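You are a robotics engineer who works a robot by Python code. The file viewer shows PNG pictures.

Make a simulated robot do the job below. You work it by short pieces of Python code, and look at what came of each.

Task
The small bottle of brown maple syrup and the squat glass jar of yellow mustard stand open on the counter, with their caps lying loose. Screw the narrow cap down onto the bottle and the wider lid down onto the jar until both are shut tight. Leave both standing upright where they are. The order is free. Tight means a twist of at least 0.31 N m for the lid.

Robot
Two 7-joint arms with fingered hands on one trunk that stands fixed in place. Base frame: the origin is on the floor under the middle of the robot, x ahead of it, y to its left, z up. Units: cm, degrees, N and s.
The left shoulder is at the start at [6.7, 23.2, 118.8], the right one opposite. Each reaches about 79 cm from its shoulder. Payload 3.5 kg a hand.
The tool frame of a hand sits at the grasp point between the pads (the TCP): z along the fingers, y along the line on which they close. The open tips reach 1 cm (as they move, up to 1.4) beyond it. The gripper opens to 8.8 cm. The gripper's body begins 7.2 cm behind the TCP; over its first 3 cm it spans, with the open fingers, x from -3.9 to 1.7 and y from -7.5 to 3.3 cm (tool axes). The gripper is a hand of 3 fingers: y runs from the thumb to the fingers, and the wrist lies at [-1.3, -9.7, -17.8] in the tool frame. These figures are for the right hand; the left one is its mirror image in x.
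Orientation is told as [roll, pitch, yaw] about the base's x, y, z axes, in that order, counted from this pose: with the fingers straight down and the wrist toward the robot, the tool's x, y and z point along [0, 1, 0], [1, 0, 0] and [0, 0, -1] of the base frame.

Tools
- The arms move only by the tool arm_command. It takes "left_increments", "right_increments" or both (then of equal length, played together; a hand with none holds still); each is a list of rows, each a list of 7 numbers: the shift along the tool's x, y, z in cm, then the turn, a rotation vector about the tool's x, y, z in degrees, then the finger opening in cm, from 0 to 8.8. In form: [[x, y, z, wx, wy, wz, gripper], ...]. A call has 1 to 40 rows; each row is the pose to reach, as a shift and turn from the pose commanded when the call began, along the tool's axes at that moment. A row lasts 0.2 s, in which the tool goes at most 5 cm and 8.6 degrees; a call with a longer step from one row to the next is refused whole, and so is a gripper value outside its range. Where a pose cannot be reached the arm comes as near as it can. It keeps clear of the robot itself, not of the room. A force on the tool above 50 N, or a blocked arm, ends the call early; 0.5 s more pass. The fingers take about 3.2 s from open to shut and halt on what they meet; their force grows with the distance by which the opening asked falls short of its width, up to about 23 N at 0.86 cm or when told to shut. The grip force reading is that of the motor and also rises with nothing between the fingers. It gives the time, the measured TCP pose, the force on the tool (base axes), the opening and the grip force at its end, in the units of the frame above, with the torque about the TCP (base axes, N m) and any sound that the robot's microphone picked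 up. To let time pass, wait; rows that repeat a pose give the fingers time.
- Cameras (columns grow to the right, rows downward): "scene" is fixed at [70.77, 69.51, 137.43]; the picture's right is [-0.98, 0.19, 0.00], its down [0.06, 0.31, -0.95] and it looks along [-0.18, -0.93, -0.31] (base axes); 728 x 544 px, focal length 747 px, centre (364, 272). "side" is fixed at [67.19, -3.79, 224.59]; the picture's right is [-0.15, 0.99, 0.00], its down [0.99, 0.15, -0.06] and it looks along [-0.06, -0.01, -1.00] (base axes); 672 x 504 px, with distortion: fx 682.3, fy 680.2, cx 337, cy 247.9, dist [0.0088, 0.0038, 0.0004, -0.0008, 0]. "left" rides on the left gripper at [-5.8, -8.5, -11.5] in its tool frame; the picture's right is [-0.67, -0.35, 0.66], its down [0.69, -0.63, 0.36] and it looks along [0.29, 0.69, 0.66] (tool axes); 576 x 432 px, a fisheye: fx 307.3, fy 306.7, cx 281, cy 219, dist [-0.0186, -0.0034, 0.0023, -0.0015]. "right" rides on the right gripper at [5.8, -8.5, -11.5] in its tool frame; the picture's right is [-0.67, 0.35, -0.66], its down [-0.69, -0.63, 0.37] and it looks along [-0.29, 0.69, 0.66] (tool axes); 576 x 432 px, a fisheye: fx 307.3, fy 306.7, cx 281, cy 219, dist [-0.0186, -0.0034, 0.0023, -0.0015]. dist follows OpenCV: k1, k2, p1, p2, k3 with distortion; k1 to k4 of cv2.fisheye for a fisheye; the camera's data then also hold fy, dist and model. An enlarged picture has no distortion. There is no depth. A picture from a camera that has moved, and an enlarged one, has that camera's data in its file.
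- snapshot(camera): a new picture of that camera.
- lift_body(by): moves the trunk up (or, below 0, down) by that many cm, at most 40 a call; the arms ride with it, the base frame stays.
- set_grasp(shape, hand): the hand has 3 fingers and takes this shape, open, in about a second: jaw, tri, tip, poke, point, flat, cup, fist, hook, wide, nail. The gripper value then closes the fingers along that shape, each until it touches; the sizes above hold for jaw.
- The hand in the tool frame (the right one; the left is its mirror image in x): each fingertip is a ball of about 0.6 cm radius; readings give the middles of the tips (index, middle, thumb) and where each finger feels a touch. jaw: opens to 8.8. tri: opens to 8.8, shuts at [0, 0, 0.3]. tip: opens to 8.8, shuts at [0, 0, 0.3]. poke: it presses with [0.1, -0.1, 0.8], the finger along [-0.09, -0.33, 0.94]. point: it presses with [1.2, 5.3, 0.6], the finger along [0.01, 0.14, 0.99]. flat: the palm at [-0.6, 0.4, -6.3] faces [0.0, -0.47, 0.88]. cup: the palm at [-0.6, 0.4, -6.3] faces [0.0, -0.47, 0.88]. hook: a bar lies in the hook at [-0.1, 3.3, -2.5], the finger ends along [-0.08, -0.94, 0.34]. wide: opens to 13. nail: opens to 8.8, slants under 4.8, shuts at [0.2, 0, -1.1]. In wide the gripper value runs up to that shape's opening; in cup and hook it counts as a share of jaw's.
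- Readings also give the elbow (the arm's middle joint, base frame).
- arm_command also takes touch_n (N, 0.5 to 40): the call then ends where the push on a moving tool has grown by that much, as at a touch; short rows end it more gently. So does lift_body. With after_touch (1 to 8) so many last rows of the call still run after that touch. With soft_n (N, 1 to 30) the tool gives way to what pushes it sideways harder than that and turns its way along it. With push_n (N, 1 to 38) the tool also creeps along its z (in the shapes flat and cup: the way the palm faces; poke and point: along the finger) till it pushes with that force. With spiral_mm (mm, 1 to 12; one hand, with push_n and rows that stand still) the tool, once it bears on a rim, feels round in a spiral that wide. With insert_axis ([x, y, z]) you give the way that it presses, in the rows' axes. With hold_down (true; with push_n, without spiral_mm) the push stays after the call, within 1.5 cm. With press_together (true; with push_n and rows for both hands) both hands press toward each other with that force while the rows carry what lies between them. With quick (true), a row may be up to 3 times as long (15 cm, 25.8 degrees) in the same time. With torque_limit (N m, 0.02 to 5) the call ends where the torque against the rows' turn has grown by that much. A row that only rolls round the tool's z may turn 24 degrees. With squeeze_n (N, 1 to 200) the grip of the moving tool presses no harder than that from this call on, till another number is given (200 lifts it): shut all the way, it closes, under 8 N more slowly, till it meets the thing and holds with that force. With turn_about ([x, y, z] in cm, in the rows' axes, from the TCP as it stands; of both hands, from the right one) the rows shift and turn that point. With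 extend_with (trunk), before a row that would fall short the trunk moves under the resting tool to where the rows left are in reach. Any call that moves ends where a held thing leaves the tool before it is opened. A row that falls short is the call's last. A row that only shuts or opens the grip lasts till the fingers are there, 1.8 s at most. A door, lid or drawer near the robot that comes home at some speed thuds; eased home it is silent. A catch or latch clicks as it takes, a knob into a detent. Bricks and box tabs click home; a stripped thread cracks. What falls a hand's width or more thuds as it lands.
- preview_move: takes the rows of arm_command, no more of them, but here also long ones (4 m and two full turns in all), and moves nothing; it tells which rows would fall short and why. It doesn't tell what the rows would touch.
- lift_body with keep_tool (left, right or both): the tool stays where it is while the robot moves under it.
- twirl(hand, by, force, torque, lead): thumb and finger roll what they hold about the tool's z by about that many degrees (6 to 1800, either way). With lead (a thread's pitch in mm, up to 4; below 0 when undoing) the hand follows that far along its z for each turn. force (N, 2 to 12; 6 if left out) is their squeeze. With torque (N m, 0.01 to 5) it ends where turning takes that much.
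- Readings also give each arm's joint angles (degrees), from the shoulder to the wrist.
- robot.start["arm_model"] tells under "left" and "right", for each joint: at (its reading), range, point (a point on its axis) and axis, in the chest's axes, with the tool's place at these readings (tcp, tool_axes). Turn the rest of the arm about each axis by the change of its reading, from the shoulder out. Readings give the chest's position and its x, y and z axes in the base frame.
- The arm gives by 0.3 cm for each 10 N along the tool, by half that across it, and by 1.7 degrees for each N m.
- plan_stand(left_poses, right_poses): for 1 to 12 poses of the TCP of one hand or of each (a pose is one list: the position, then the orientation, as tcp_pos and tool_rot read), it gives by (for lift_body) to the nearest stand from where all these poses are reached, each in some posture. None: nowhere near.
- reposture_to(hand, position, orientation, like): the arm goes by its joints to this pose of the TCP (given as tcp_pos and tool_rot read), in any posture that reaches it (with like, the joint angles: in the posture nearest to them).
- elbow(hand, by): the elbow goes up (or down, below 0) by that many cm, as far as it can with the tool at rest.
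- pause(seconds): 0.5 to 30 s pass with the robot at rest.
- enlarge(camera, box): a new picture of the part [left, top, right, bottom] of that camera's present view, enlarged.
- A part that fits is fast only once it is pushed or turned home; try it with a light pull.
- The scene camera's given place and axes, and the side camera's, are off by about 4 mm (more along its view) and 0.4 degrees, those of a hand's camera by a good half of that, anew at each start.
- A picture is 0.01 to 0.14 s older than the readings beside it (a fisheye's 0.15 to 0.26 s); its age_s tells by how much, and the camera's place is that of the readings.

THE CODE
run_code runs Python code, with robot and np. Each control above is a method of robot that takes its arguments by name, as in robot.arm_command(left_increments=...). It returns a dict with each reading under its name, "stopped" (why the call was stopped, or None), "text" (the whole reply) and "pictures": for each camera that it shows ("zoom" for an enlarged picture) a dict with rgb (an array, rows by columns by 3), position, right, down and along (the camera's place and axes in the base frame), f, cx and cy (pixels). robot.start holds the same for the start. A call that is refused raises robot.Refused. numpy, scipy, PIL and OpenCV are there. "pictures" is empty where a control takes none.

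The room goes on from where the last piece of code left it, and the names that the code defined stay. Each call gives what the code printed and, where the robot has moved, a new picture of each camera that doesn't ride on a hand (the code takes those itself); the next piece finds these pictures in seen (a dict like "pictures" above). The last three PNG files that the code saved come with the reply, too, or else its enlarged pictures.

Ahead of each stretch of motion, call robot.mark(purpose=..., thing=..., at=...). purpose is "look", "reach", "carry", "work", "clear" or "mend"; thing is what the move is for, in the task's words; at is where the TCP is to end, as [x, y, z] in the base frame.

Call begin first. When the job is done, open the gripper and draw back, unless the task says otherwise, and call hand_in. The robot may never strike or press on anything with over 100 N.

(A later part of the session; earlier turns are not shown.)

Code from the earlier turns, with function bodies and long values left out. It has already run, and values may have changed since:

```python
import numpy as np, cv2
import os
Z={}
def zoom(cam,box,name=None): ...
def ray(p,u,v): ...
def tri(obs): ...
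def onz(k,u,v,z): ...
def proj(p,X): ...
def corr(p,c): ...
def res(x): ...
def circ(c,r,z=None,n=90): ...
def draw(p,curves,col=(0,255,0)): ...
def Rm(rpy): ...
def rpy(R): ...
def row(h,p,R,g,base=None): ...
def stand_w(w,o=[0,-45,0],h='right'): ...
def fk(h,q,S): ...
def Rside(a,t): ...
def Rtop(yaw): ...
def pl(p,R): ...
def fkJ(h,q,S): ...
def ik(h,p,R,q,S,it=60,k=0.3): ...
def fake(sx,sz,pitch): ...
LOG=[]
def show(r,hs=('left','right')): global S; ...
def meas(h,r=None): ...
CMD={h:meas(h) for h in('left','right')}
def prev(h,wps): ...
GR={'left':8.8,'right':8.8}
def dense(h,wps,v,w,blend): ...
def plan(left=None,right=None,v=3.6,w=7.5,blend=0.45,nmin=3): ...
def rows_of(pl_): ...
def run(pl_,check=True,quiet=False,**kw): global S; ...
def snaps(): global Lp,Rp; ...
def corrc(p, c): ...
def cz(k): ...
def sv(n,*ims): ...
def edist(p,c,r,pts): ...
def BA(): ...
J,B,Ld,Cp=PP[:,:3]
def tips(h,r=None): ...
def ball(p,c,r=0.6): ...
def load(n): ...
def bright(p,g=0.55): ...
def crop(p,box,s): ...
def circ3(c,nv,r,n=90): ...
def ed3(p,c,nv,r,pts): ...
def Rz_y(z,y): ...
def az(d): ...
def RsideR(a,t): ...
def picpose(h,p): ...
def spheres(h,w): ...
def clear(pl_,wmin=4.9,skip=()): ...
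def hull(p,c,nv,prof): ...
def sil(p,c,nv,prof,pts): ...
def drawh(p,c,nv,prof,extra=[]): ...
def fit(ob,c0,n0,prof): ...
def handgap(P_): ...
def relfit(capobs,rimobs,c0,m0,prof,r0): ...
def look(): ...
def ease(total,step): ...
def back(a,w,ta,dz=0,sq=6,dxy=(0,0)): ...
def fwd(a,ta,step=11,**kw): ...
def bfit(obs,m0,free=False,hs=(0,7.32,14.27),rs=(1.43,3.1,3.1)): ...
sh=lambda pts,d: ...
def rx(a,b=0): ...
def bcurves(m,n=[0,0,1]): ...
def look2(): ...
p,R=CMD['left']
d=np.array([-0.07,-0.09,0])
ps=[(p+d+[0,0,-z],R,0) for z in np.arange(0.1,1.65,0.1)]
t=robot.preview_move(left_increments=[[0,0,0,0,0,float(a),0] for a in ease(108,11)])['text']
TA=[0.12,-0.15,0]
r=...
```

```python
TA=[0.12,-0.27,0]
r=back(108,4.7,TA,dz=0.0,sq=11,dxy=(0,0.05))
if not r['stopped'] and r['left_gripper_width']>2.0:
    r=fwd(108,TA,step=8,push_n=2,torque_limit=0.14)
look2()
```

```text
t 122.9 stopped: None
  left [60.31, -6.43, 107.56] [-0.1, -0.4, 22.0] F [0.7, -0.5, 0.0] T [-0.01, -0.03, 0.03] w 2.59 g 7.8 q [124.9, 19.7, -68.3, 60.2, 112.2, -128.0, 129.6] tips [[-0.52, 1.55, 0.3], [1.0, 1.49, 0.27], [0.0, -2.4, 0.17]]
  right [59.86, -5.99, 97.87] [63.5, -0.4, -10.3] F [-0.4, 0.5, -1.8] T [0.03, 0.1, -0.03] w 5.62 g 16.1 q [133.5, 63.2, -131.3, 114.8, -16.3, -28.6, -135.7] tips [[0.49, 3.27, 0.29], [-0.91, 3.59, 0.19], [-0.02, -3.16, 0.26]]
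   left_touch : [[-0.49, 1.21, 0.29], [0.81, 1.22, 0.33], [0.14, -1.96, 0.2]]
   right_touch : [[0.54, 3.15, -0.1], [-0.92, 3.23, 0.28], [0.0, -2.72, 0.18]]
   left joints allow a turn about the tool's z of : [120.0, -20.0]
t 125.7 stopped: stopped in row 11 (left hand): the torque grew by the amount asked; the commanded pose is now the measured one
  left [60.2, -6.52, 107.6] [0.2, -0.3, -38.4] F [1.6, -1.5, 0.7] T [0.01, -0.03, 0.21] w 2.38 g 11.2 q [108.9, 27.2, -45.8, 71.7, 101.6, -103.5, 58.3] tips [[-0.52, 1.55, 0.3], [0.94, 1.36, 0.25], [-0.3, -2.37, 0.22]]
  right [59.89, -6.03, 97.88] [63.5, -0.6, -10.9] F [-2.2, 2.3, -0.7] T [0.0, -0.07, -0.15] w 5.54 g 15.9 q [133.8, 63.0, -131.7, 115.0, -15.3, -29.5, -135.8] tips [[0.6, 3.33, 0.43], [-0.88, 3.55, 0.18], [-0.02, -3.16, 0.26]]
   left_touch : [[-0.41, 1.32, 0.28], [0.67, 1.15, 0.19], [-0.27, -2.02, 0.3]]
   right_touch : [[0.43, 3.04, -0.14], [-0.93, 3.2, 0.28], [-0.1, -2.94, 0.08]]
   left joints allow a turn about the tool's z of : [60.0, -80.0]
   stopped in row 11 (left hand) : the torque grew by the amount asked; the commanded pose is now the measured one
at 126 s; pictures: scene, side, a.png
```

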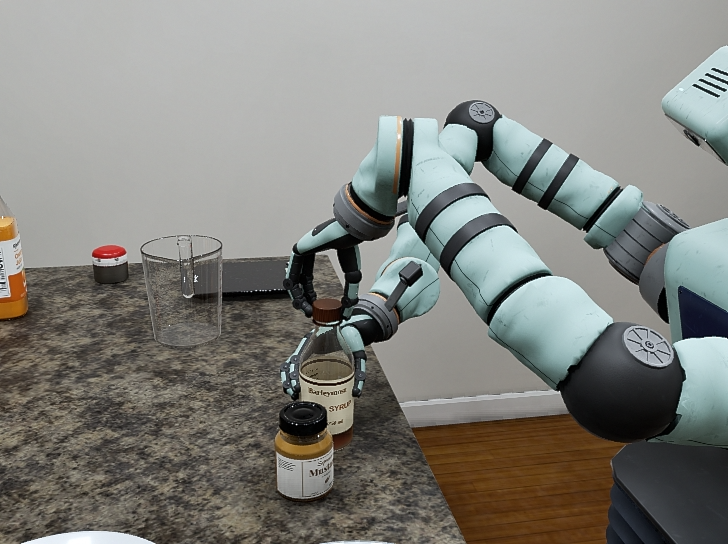

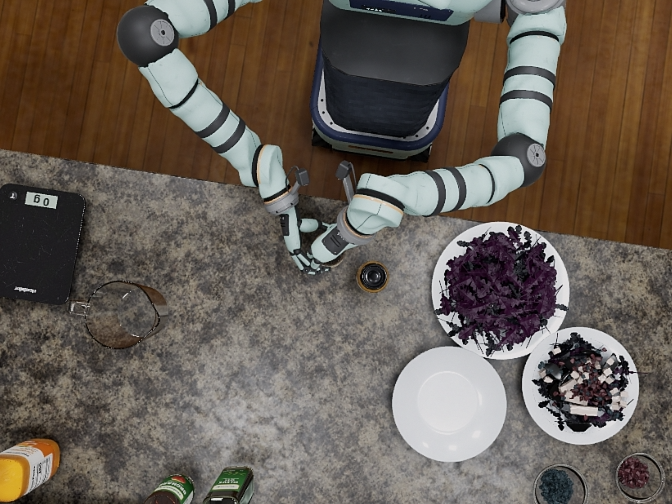

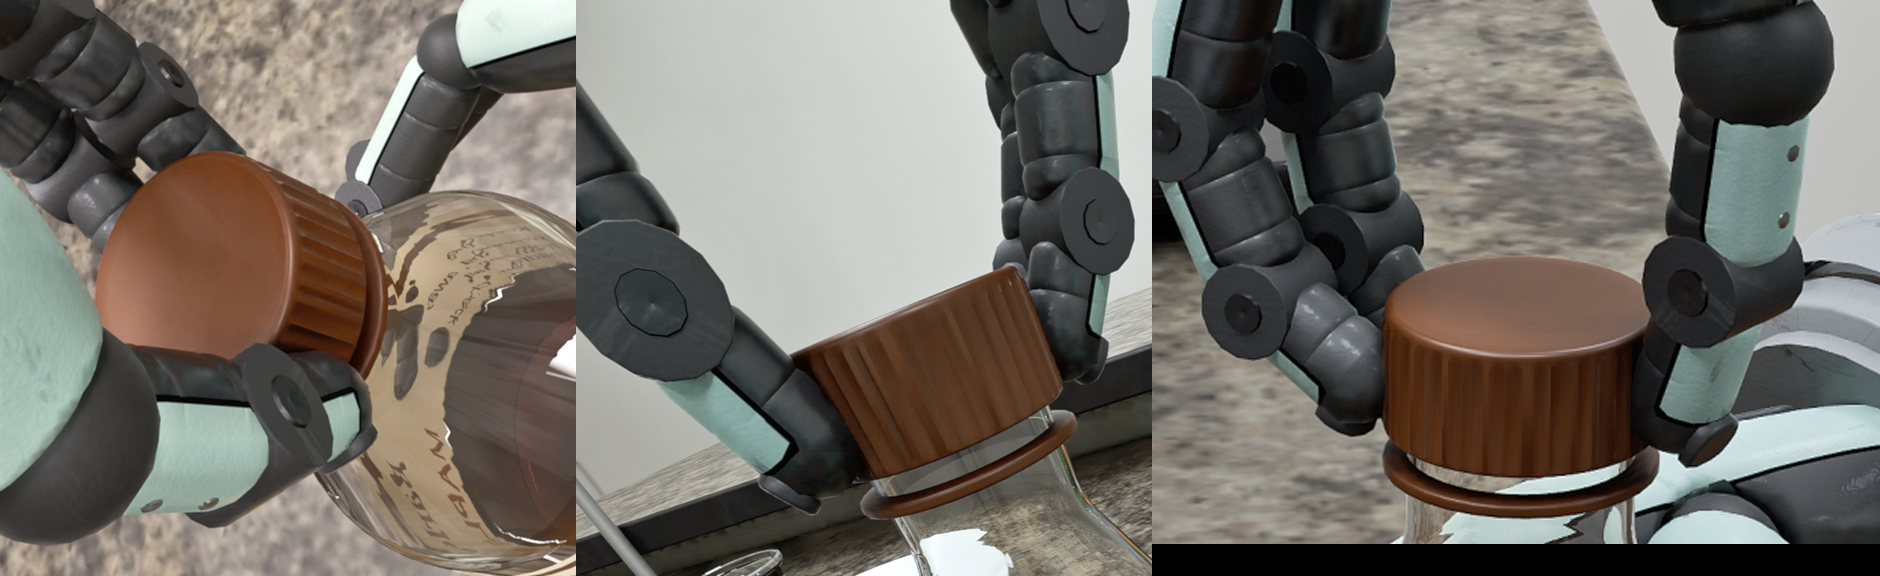

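```python
zoom('scene',[280,285,375,450],'s_j0');im0=Z['r_x']['rgb'].copy()
rows=[[0,0,0,0,0,float(a),0] for a in np.r_[0.5,np.arange(2,27,2)]]
r=robot.arm_command(left_increments=rows,turn_about=[0.05,-0.3,0],squeeze_n=20,torque_limit=0.19);show(r)
look2();zoom('scene',[280,285,375,450],'s_j1');sv('b',Z['s_j0']['rgb'],Z['s_j1']['rgb']);os.remove('s_j0.png');os.remove('s_j1.png')
```

```text
t 129.6 stopped: stopped in row 11 (left hand): the torque grew by the amount asked; the commanded pose is now the measured one
  left [60.16, -6.69, 107.45] [0.0, -0.3, -55.1] F [0.6, -1.7, 1.7] T [-0.05, -0.06, 0.35] w 1.99 g 19.8 q [106.9, 25.4, -40.4, 66.7, 107.1, -102.3, 37.6] tips [[-0.44, 1.49, 0.26], [1.01, 1.36, 0.26], [-0.02, -2.33, 0.26]]
  right [59.99, -5.89, 97.89] [63.4, -0.6, -11.7] F [-2.2, 3.2, -0.1] T [-0.02, 0.0, -0.31] w 5.35 g 15.8 q [134.4, 62.2, -132.4, 115.4, -13.4, -31.0, -135.8] tips [[0.53, 3.17, 0.39], [-0.88, 3.55, 0.18], [0.09, -3.15, 0.35]]
   left_touch : [[-0.34, 1.29, 0.41], [0.75, 1.2, 0.24], [0.04, -1.87, 0.29]]
   right_touch : [[0.41, 2.9, 0.26], [-0.96, 2.9, 0.05], [0.05, -3.0, -0.24]]
   left joints allow a turn about the tool's z of : [40.0, -90.0]
   stopped in row 11 (left hand) : the torque grew by the amount asked; the commanded pose is now the measured one
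at 130 s; pictures: scene, side, a.png, b.png
```

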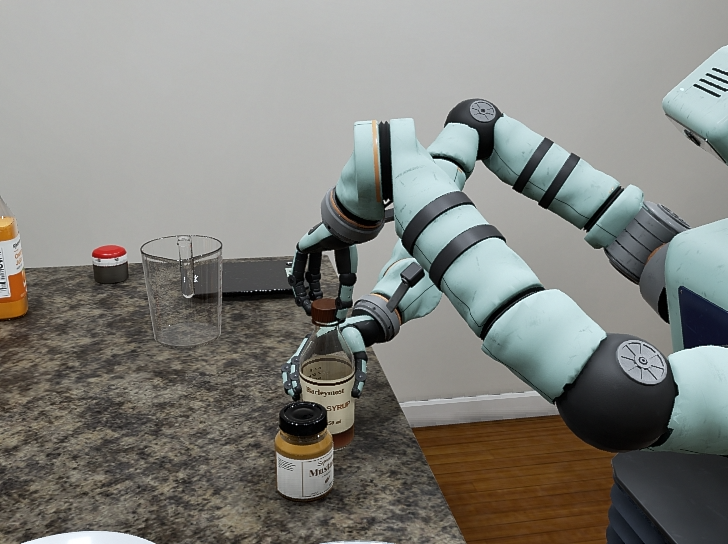

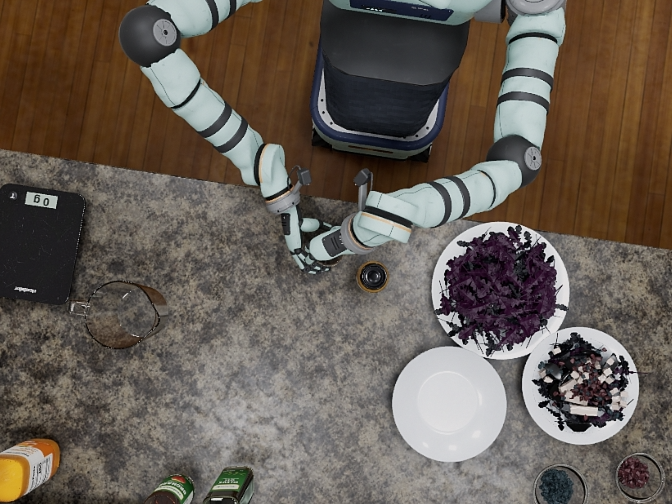

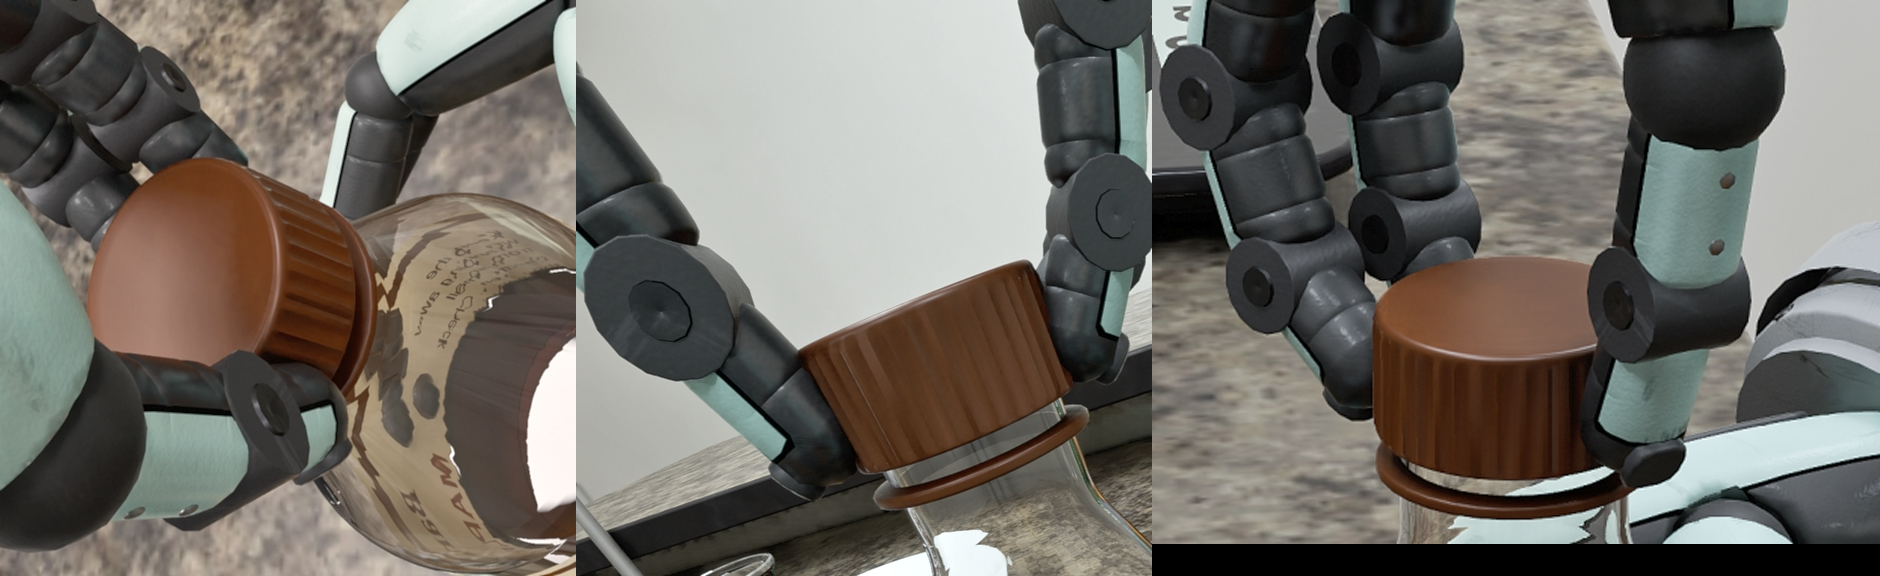

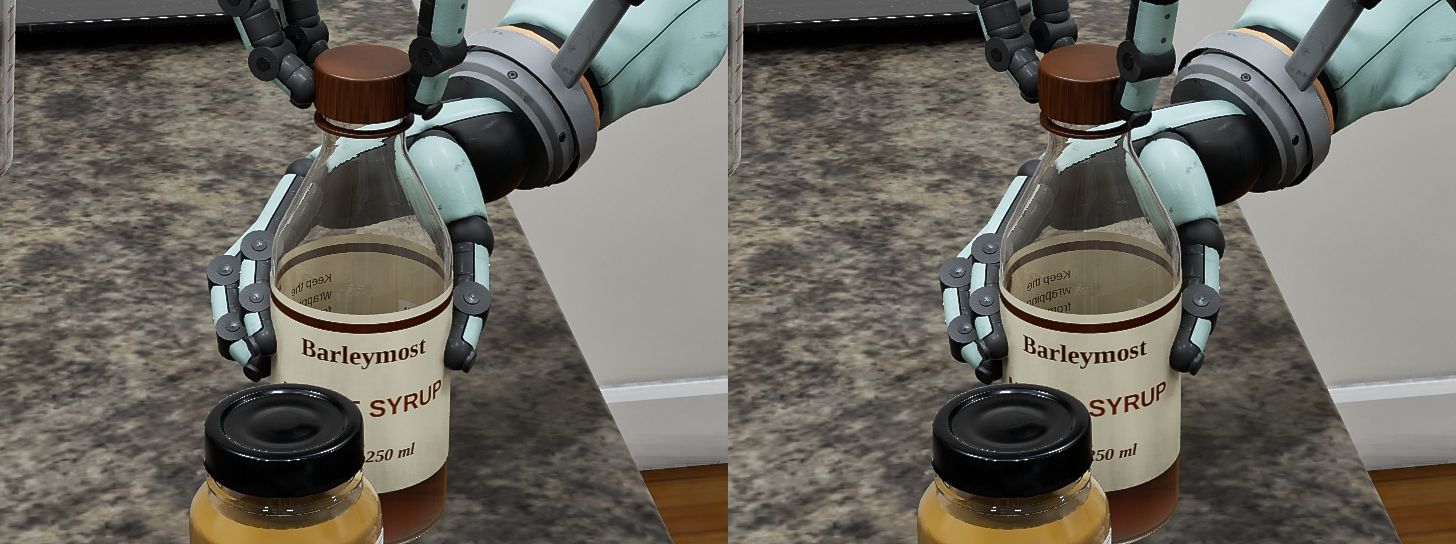

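```python
CMD['left']=meas('left');p,R=CMD['left'];GR['left']=5.0
robot.mark(purpose='clear',thing='narrow cap',at=[50,15,115])
P_=plan(left=[(p+[0,0,4],R,5.2),([57,0,114.5],Rtop(-45),6.5),([50,15,115],Rtop(-20),8)],v=3.2,blend=0.3)
P_['left']=[(p,R,5.0)]+P_['left']
r=run(P_)
zoom('scene',[280,285,375,450],'s_j1');zoom('side',[280,205,392,289],'t_x');zoom('right',[110,0,270,160],'r_x')
sv('a',Z['s_j1']['rgb'],Z['t_x']['rgb'],bright(Z['r_x'],0.8)['rgb'])
for k in('s_j1','t_x','r_x'):os.remove(k+'.png')
```

```text
t 133.7 stopped: None
  left [49.98, 15.29, 115.22] [0.1, 0.0, -20.7] F [0.2, -0.5, -0.2] T [-0.02, 0.01, -0.01] w 7.93 g 0.0 q [110.6, 69.6, -44.5, 106.4, 130.8, -117.4, 83.8] tips [[-0.5, 4.58, 0.26], [0.9, 4.64, 0.38], [0.01, -4.65, 0.25]]
  right [59.97, -5.9, 97.92] [63.3, -0.4, -11.1] F [-0.5, -0.1, -1.8] T [0.01, 0.08, 0.04] w 5.51 g 15.9 q [133.8, 62.7, -131.8, 115.0, -14.9, -29.7, -135.7] tips [[0.53, 3.17, 0.39], [-0.88, 3.55, 0.18], [0.0, -3.09, 0.29]]
   right_touch : [[0.48, 2.96, 0.24], [-0.97, 3.07, 0.09], [-0.11, -2.74, -0.24]]
   left joints allow a turn about the tool's z of : [70.0, -90.0]
at 134 s; pictures: scene, side, a.png
```

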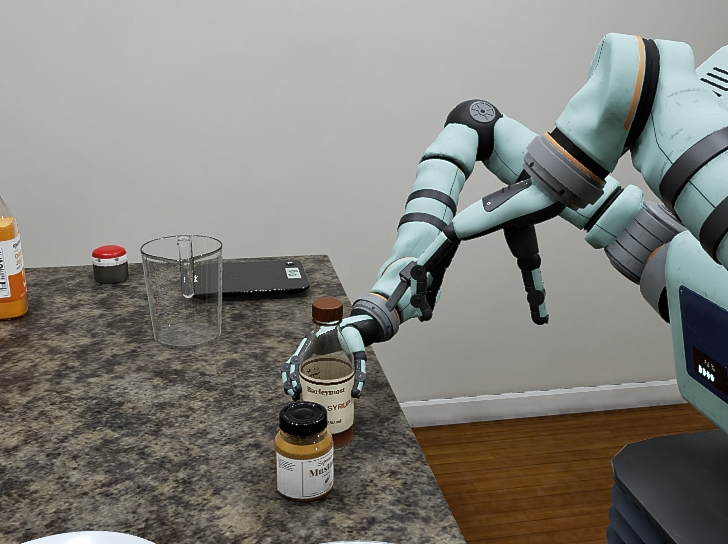

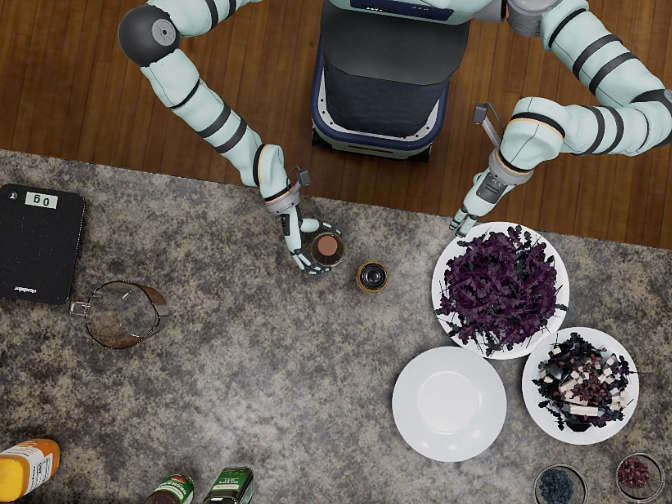

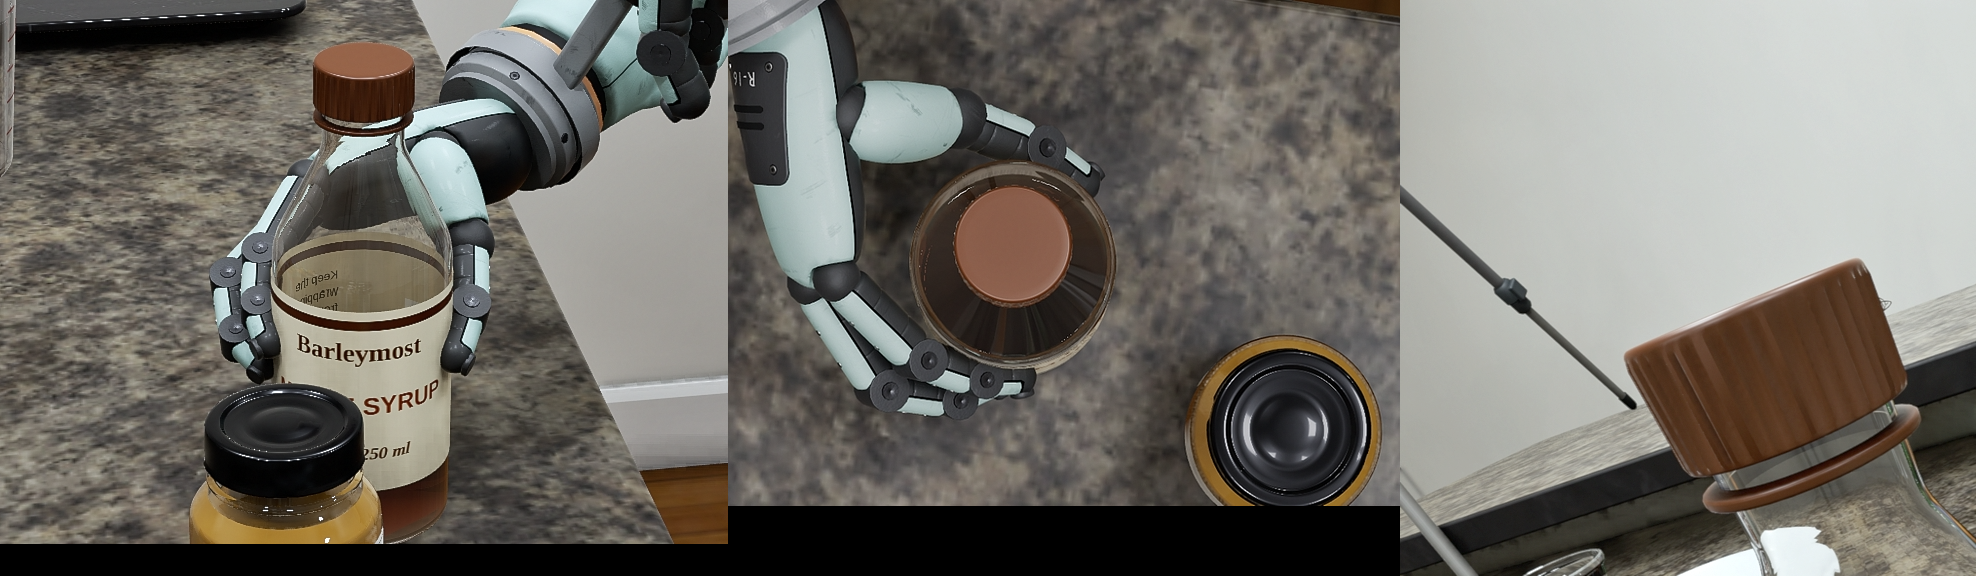

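```python
top=onz(cz('t_x'),1014-728,245,108.05);CMD['right']=meas('right');p,R=CMD['right'];print(top,top-p)
pe=np.r_[B[:2]-(top-p)[:2],p[2]]
robot.mark(purpose='carry',thing='maple syrup bottle',at=[float(v) for v in pe])
P_=plan(right=[(p+[0.4,0,1.2],R,0),([73,-5.3,p[2]+1.3],R,0),(pe+[-0.2,-0.8,1.2],R,0),(pe+[0,0,0.6],R,0)],v=2.2)
clear(P_,wmin=6.2,skip=('bot','neck'));print(min(np.hypot(*(a[0][:2]-[63.9,2.7])) for a in P_['right']))
r=run(P_,squeeze_n=13);print(pe)
zoom('side',[305,305,417,389],'t_x');zoom('scene',[105,335,245,535],'s_x');zoom('right',[110,0,270,160],'r_x')
Bh=B+[0,0,0.6]
sv('a',draw(cz('t_x'),[circ(Bh+[0,0,0.25],1.68),circ(Bh-[0,0,7.3],3.12)]),draw(cz('s_x'),bcurves(Bh)),bright(Z['r_x'],0.8)['rgb'])
for k in('s_x','t_x','r_x'):os.remove(k+'.png')
```

```text
[ 59.90376492  -6.47435248 108.05      ] [-0.06623508 -0.57435248 10.13      ]
right 15 {'jar': (3.9, 5, 0), 'lid': (4.1, 5, 0), 'counter': (5.5, 0, 9)}
8.427856543551705
t 137.9 stopped: None
  left [50.15, 15.34, 115.01] [0.1, 0.1, -20.7] F [0.0, -0.1, 0.4] T [-0.02, 0.03, -0.01] w 7.93 g 0.0 q [110.5, 69.7, -44.5, 106.6, 130.9, -117.4, 83.8] tips [[-0.5, 4.58, 0.26], [0.9, 4.64, 0.38], [0.01, -4.65, 0.25]]
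  right [77.22, 4.08, 98.55] [63.3, -0.5, -11.1] F [-0.1, -0.6, -4.1] T [0.03, 0.02, 0.0] w 5.48 g 13.2 q [115.0, 33.3, -110.1, 55.4, -34.6, 2.9, -132.7] tips [[0.44, 3.31, 0.27], [-0.88, 3.55, 0.18], [0.0, -3.09, 0.29]]
   right_touch : [[0.4, 2.86, 0.18], [-0.99, 3.17, 0.02], [0.07, -2.77, -0.17]]
   right joints allow a turn about the tool's z of : [50.0, -20.0]
[77.26854861  4.00142227 97.92      ]
at 138 s; pictures: scene, side, a.png
```

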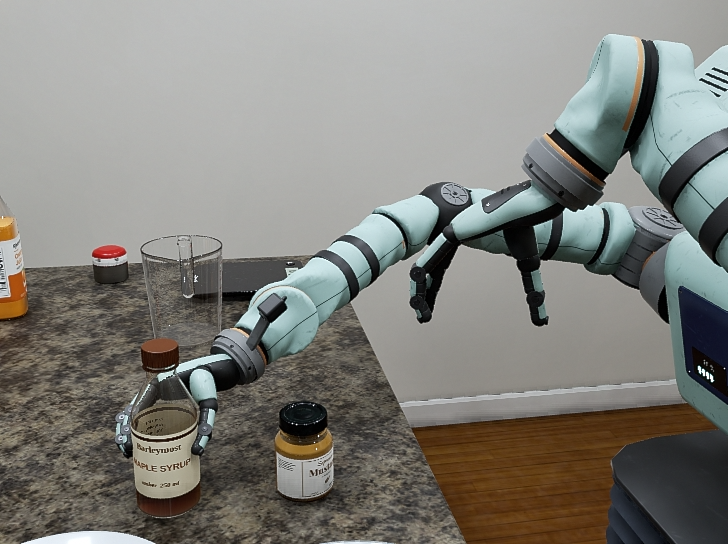

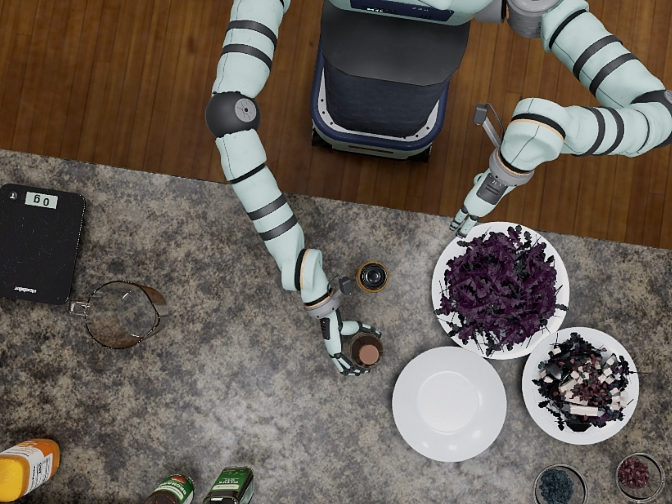

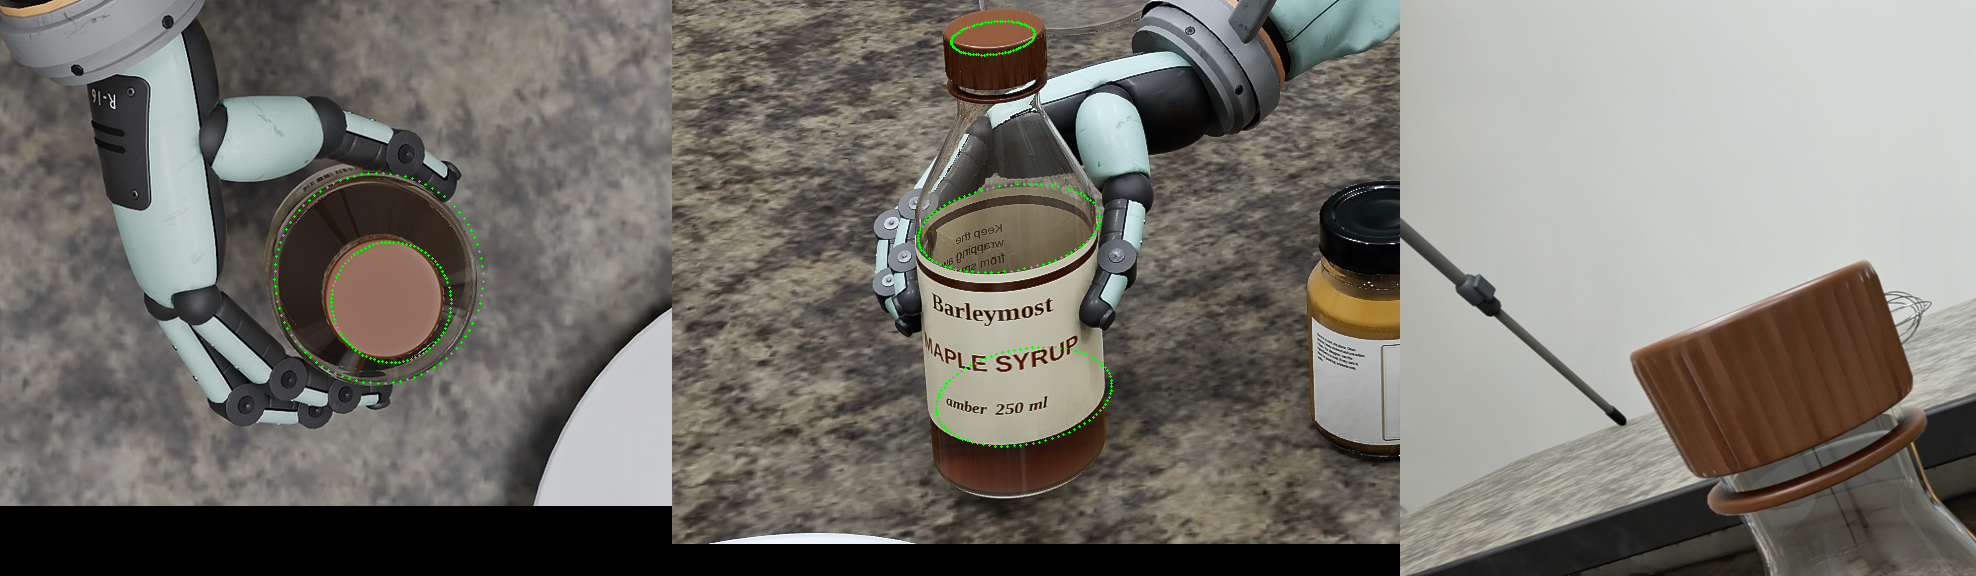

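```python
CMD['right']=meas('right');p,R=CMD['right'];R2=rx(0,0.7)@R
ps=[(p+[0,0.05,-z],R2,0) for z in np.r_[0.2,np.arange(0.35,1.05,0.1)]]
r=run({'right':ps},touch_n=4.5)
if r['stopped'] and 'force' in r['stopped']:
    CMD['right']=meas('right');p,R=CMD['right'];GR['right']=8.5
    robot.mark(purpose='clear',thing='maple syrup bottle',at=[60,-20,110])
    P_=plan(right=[(p-R[:,2]*8.5,R,8.8),([70,-13,105.5],R,8.8),([60,-20,110],RsideR(85,30),8.8)],v=2.8,blend=0.4)
    P_['right']=[(p,R,8.5)]+P_['right'];clear(P_)
    r=run(P_)
zoom('side',[305,240,425,390],'t_x');zoom('scene',[110,330,370,540],'s_x')
sv('a',draw(cz('t_x'),[circ(B+[0,0,0.25],1.68),circ(J+[0,0,0.2],2.43)]),Z['s_x']['rgb'])
zoom('scene',[125,335,205,395],'s_y');zoom('scene',[262,395,342,455],'s_z');sv('b',Z['s_y']['rgb'],bright(Z['s_z'],0.75)['rgb'])
for k in('s_x','t_x','s_y','s_z'):os.remove(k+'.png')
now=robot.snapshot(camera='side')['pictures']['side']['rgb']
sv('c',cv2.convertScaleAbs(cv2.absdiff(now,robot.start['pictures']['side']['rgb']),alpha=2))
print([ (l['time_s'],k) for l in LOG for k in l if 'sound' in k or 'heard' in k])
```

```text
t 140.3 stopped: stopped in row 8 (right hand): the force on the tool changed by as much as was asked; the commanded pose now lies on the row's line, as far along as the tool got
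  left [50.1, 15.35, 115.02] [0.1, 0.1, -20.7] F [0.3, 0.6, -1.1] T [0.01, -0.02, -0.01] w 7.93 g 0.0 q [110.5, 69.7, -44.5, 106.5, 130.8, -117.3, 83.7] tips [[-0.5, 4.58, 0.26], [0.9, 4.64, 0.38], [0.01, -4.65, 0.25]]
  right [77.21, 3.96, 97.85] [63.3, 0.0, -11.1] F [-0.8, 0.1, 0.6] T [0.01, -0.01, 0.0] w 5.36 g 13.0 q [113.9, 32.9, -109.2, 54.5, -35.1, 3.5, -133.1] tips [[0.56, 3.2, 0.33], [-0.89, 3.38, 0.13], [0.14, -3.16, 0.33]]
   right_touch : [[0.42, 2.84, 0.2], [-0.91, 3.14, 0.09], [0.05, -2.82, -0.15]]
   right joints allow a turn about the tool's z of : [50.0, -20.0]
   stopped in row 8 (right hand) : the force on the tool changed by as much as was asked; the commanded pose now lies on the row's line, as far along as the tool got
right 17 {'jar': (4.2, 1, 1), 'bot': (0.9, 0, 2), 'neck': (2.1, 0, 2), 'lid': (4.4, 2, 1), 'counter': (5.2, 0, 9)}
t 146.1 stopped: None
  left [50.08, 15.22, 115.06] [0.1, 0.1, -20.7] F [0.5, 0.4, 0.7] T [-0.04, 0.03, 0.0] w 7.93 g 0.1 q [110.4, 69.6, -44.5, 106.4, 130.7, -117.3, 83.6] tips [[-0.5, 4.58, 0.26], [0.9, 4.64, 0.38], [0.01, -4.65, 0.25]]
  right [59.96, -19.94, 109.97] [59.9, 0.2, -5.2] F [-0.5, 0.3, 0.2] T [-0.01, 0.03, 0.03] w 8.51 g 0.1 q [128.5, 91.3, -107.7, 103.3, -46.0, 25.3, -146.9] tips [[0.45, 4.88, 0.28], [-0.82, 5.0, 0.3], [0.06, -4.97, 0.14]]
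   right joints allow a turn about the tool's z of : [140.0, -10.0]
[]
at 146 s; pictures: scene, side, a.png, b.png, c.png
```

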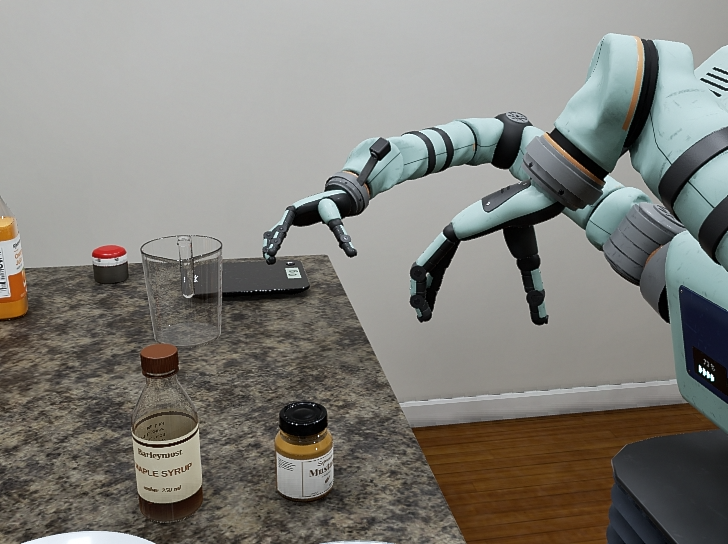

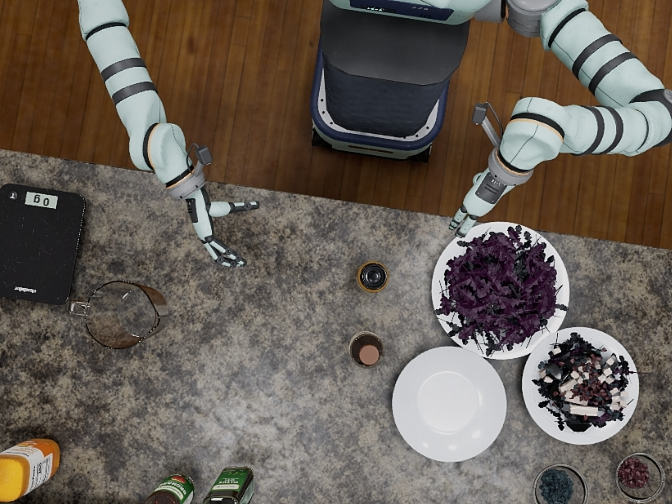

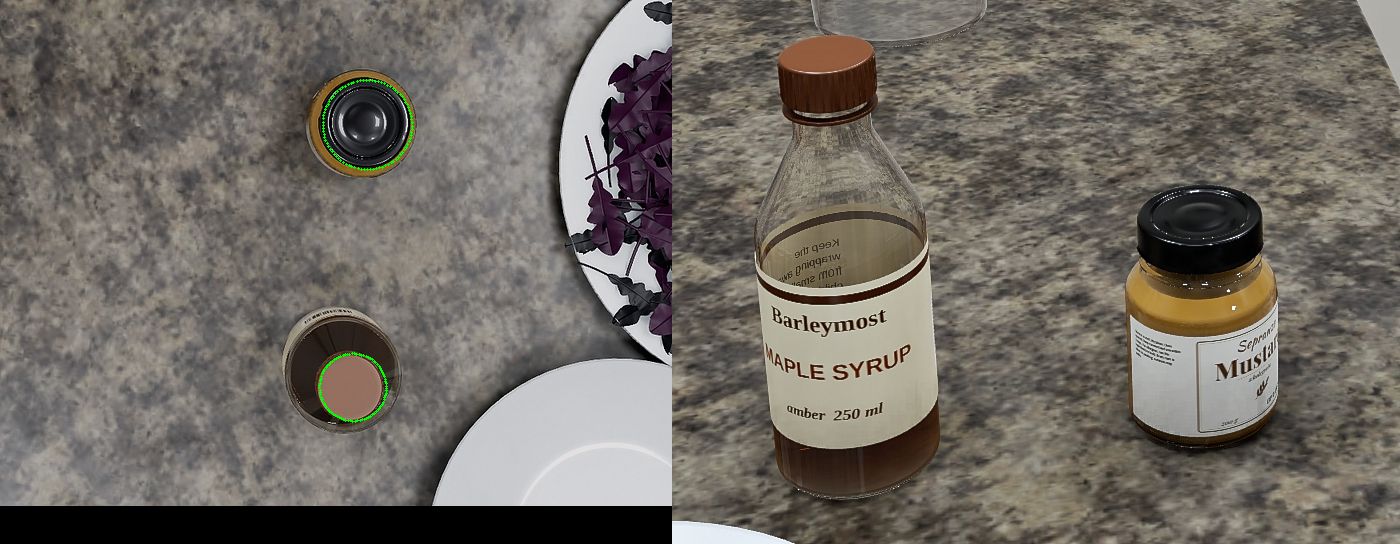

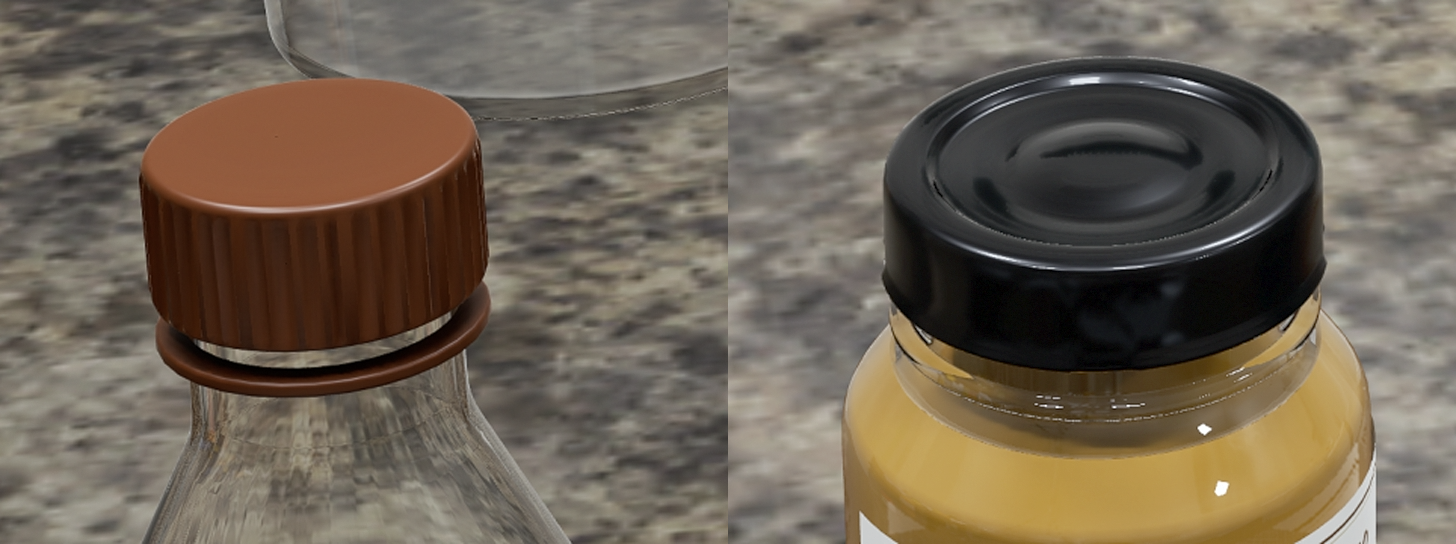

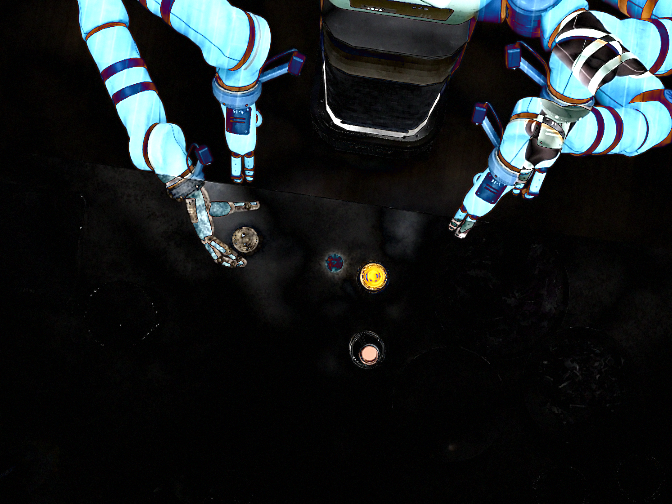

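Request:
hand_in()

```text
Handed in.
```

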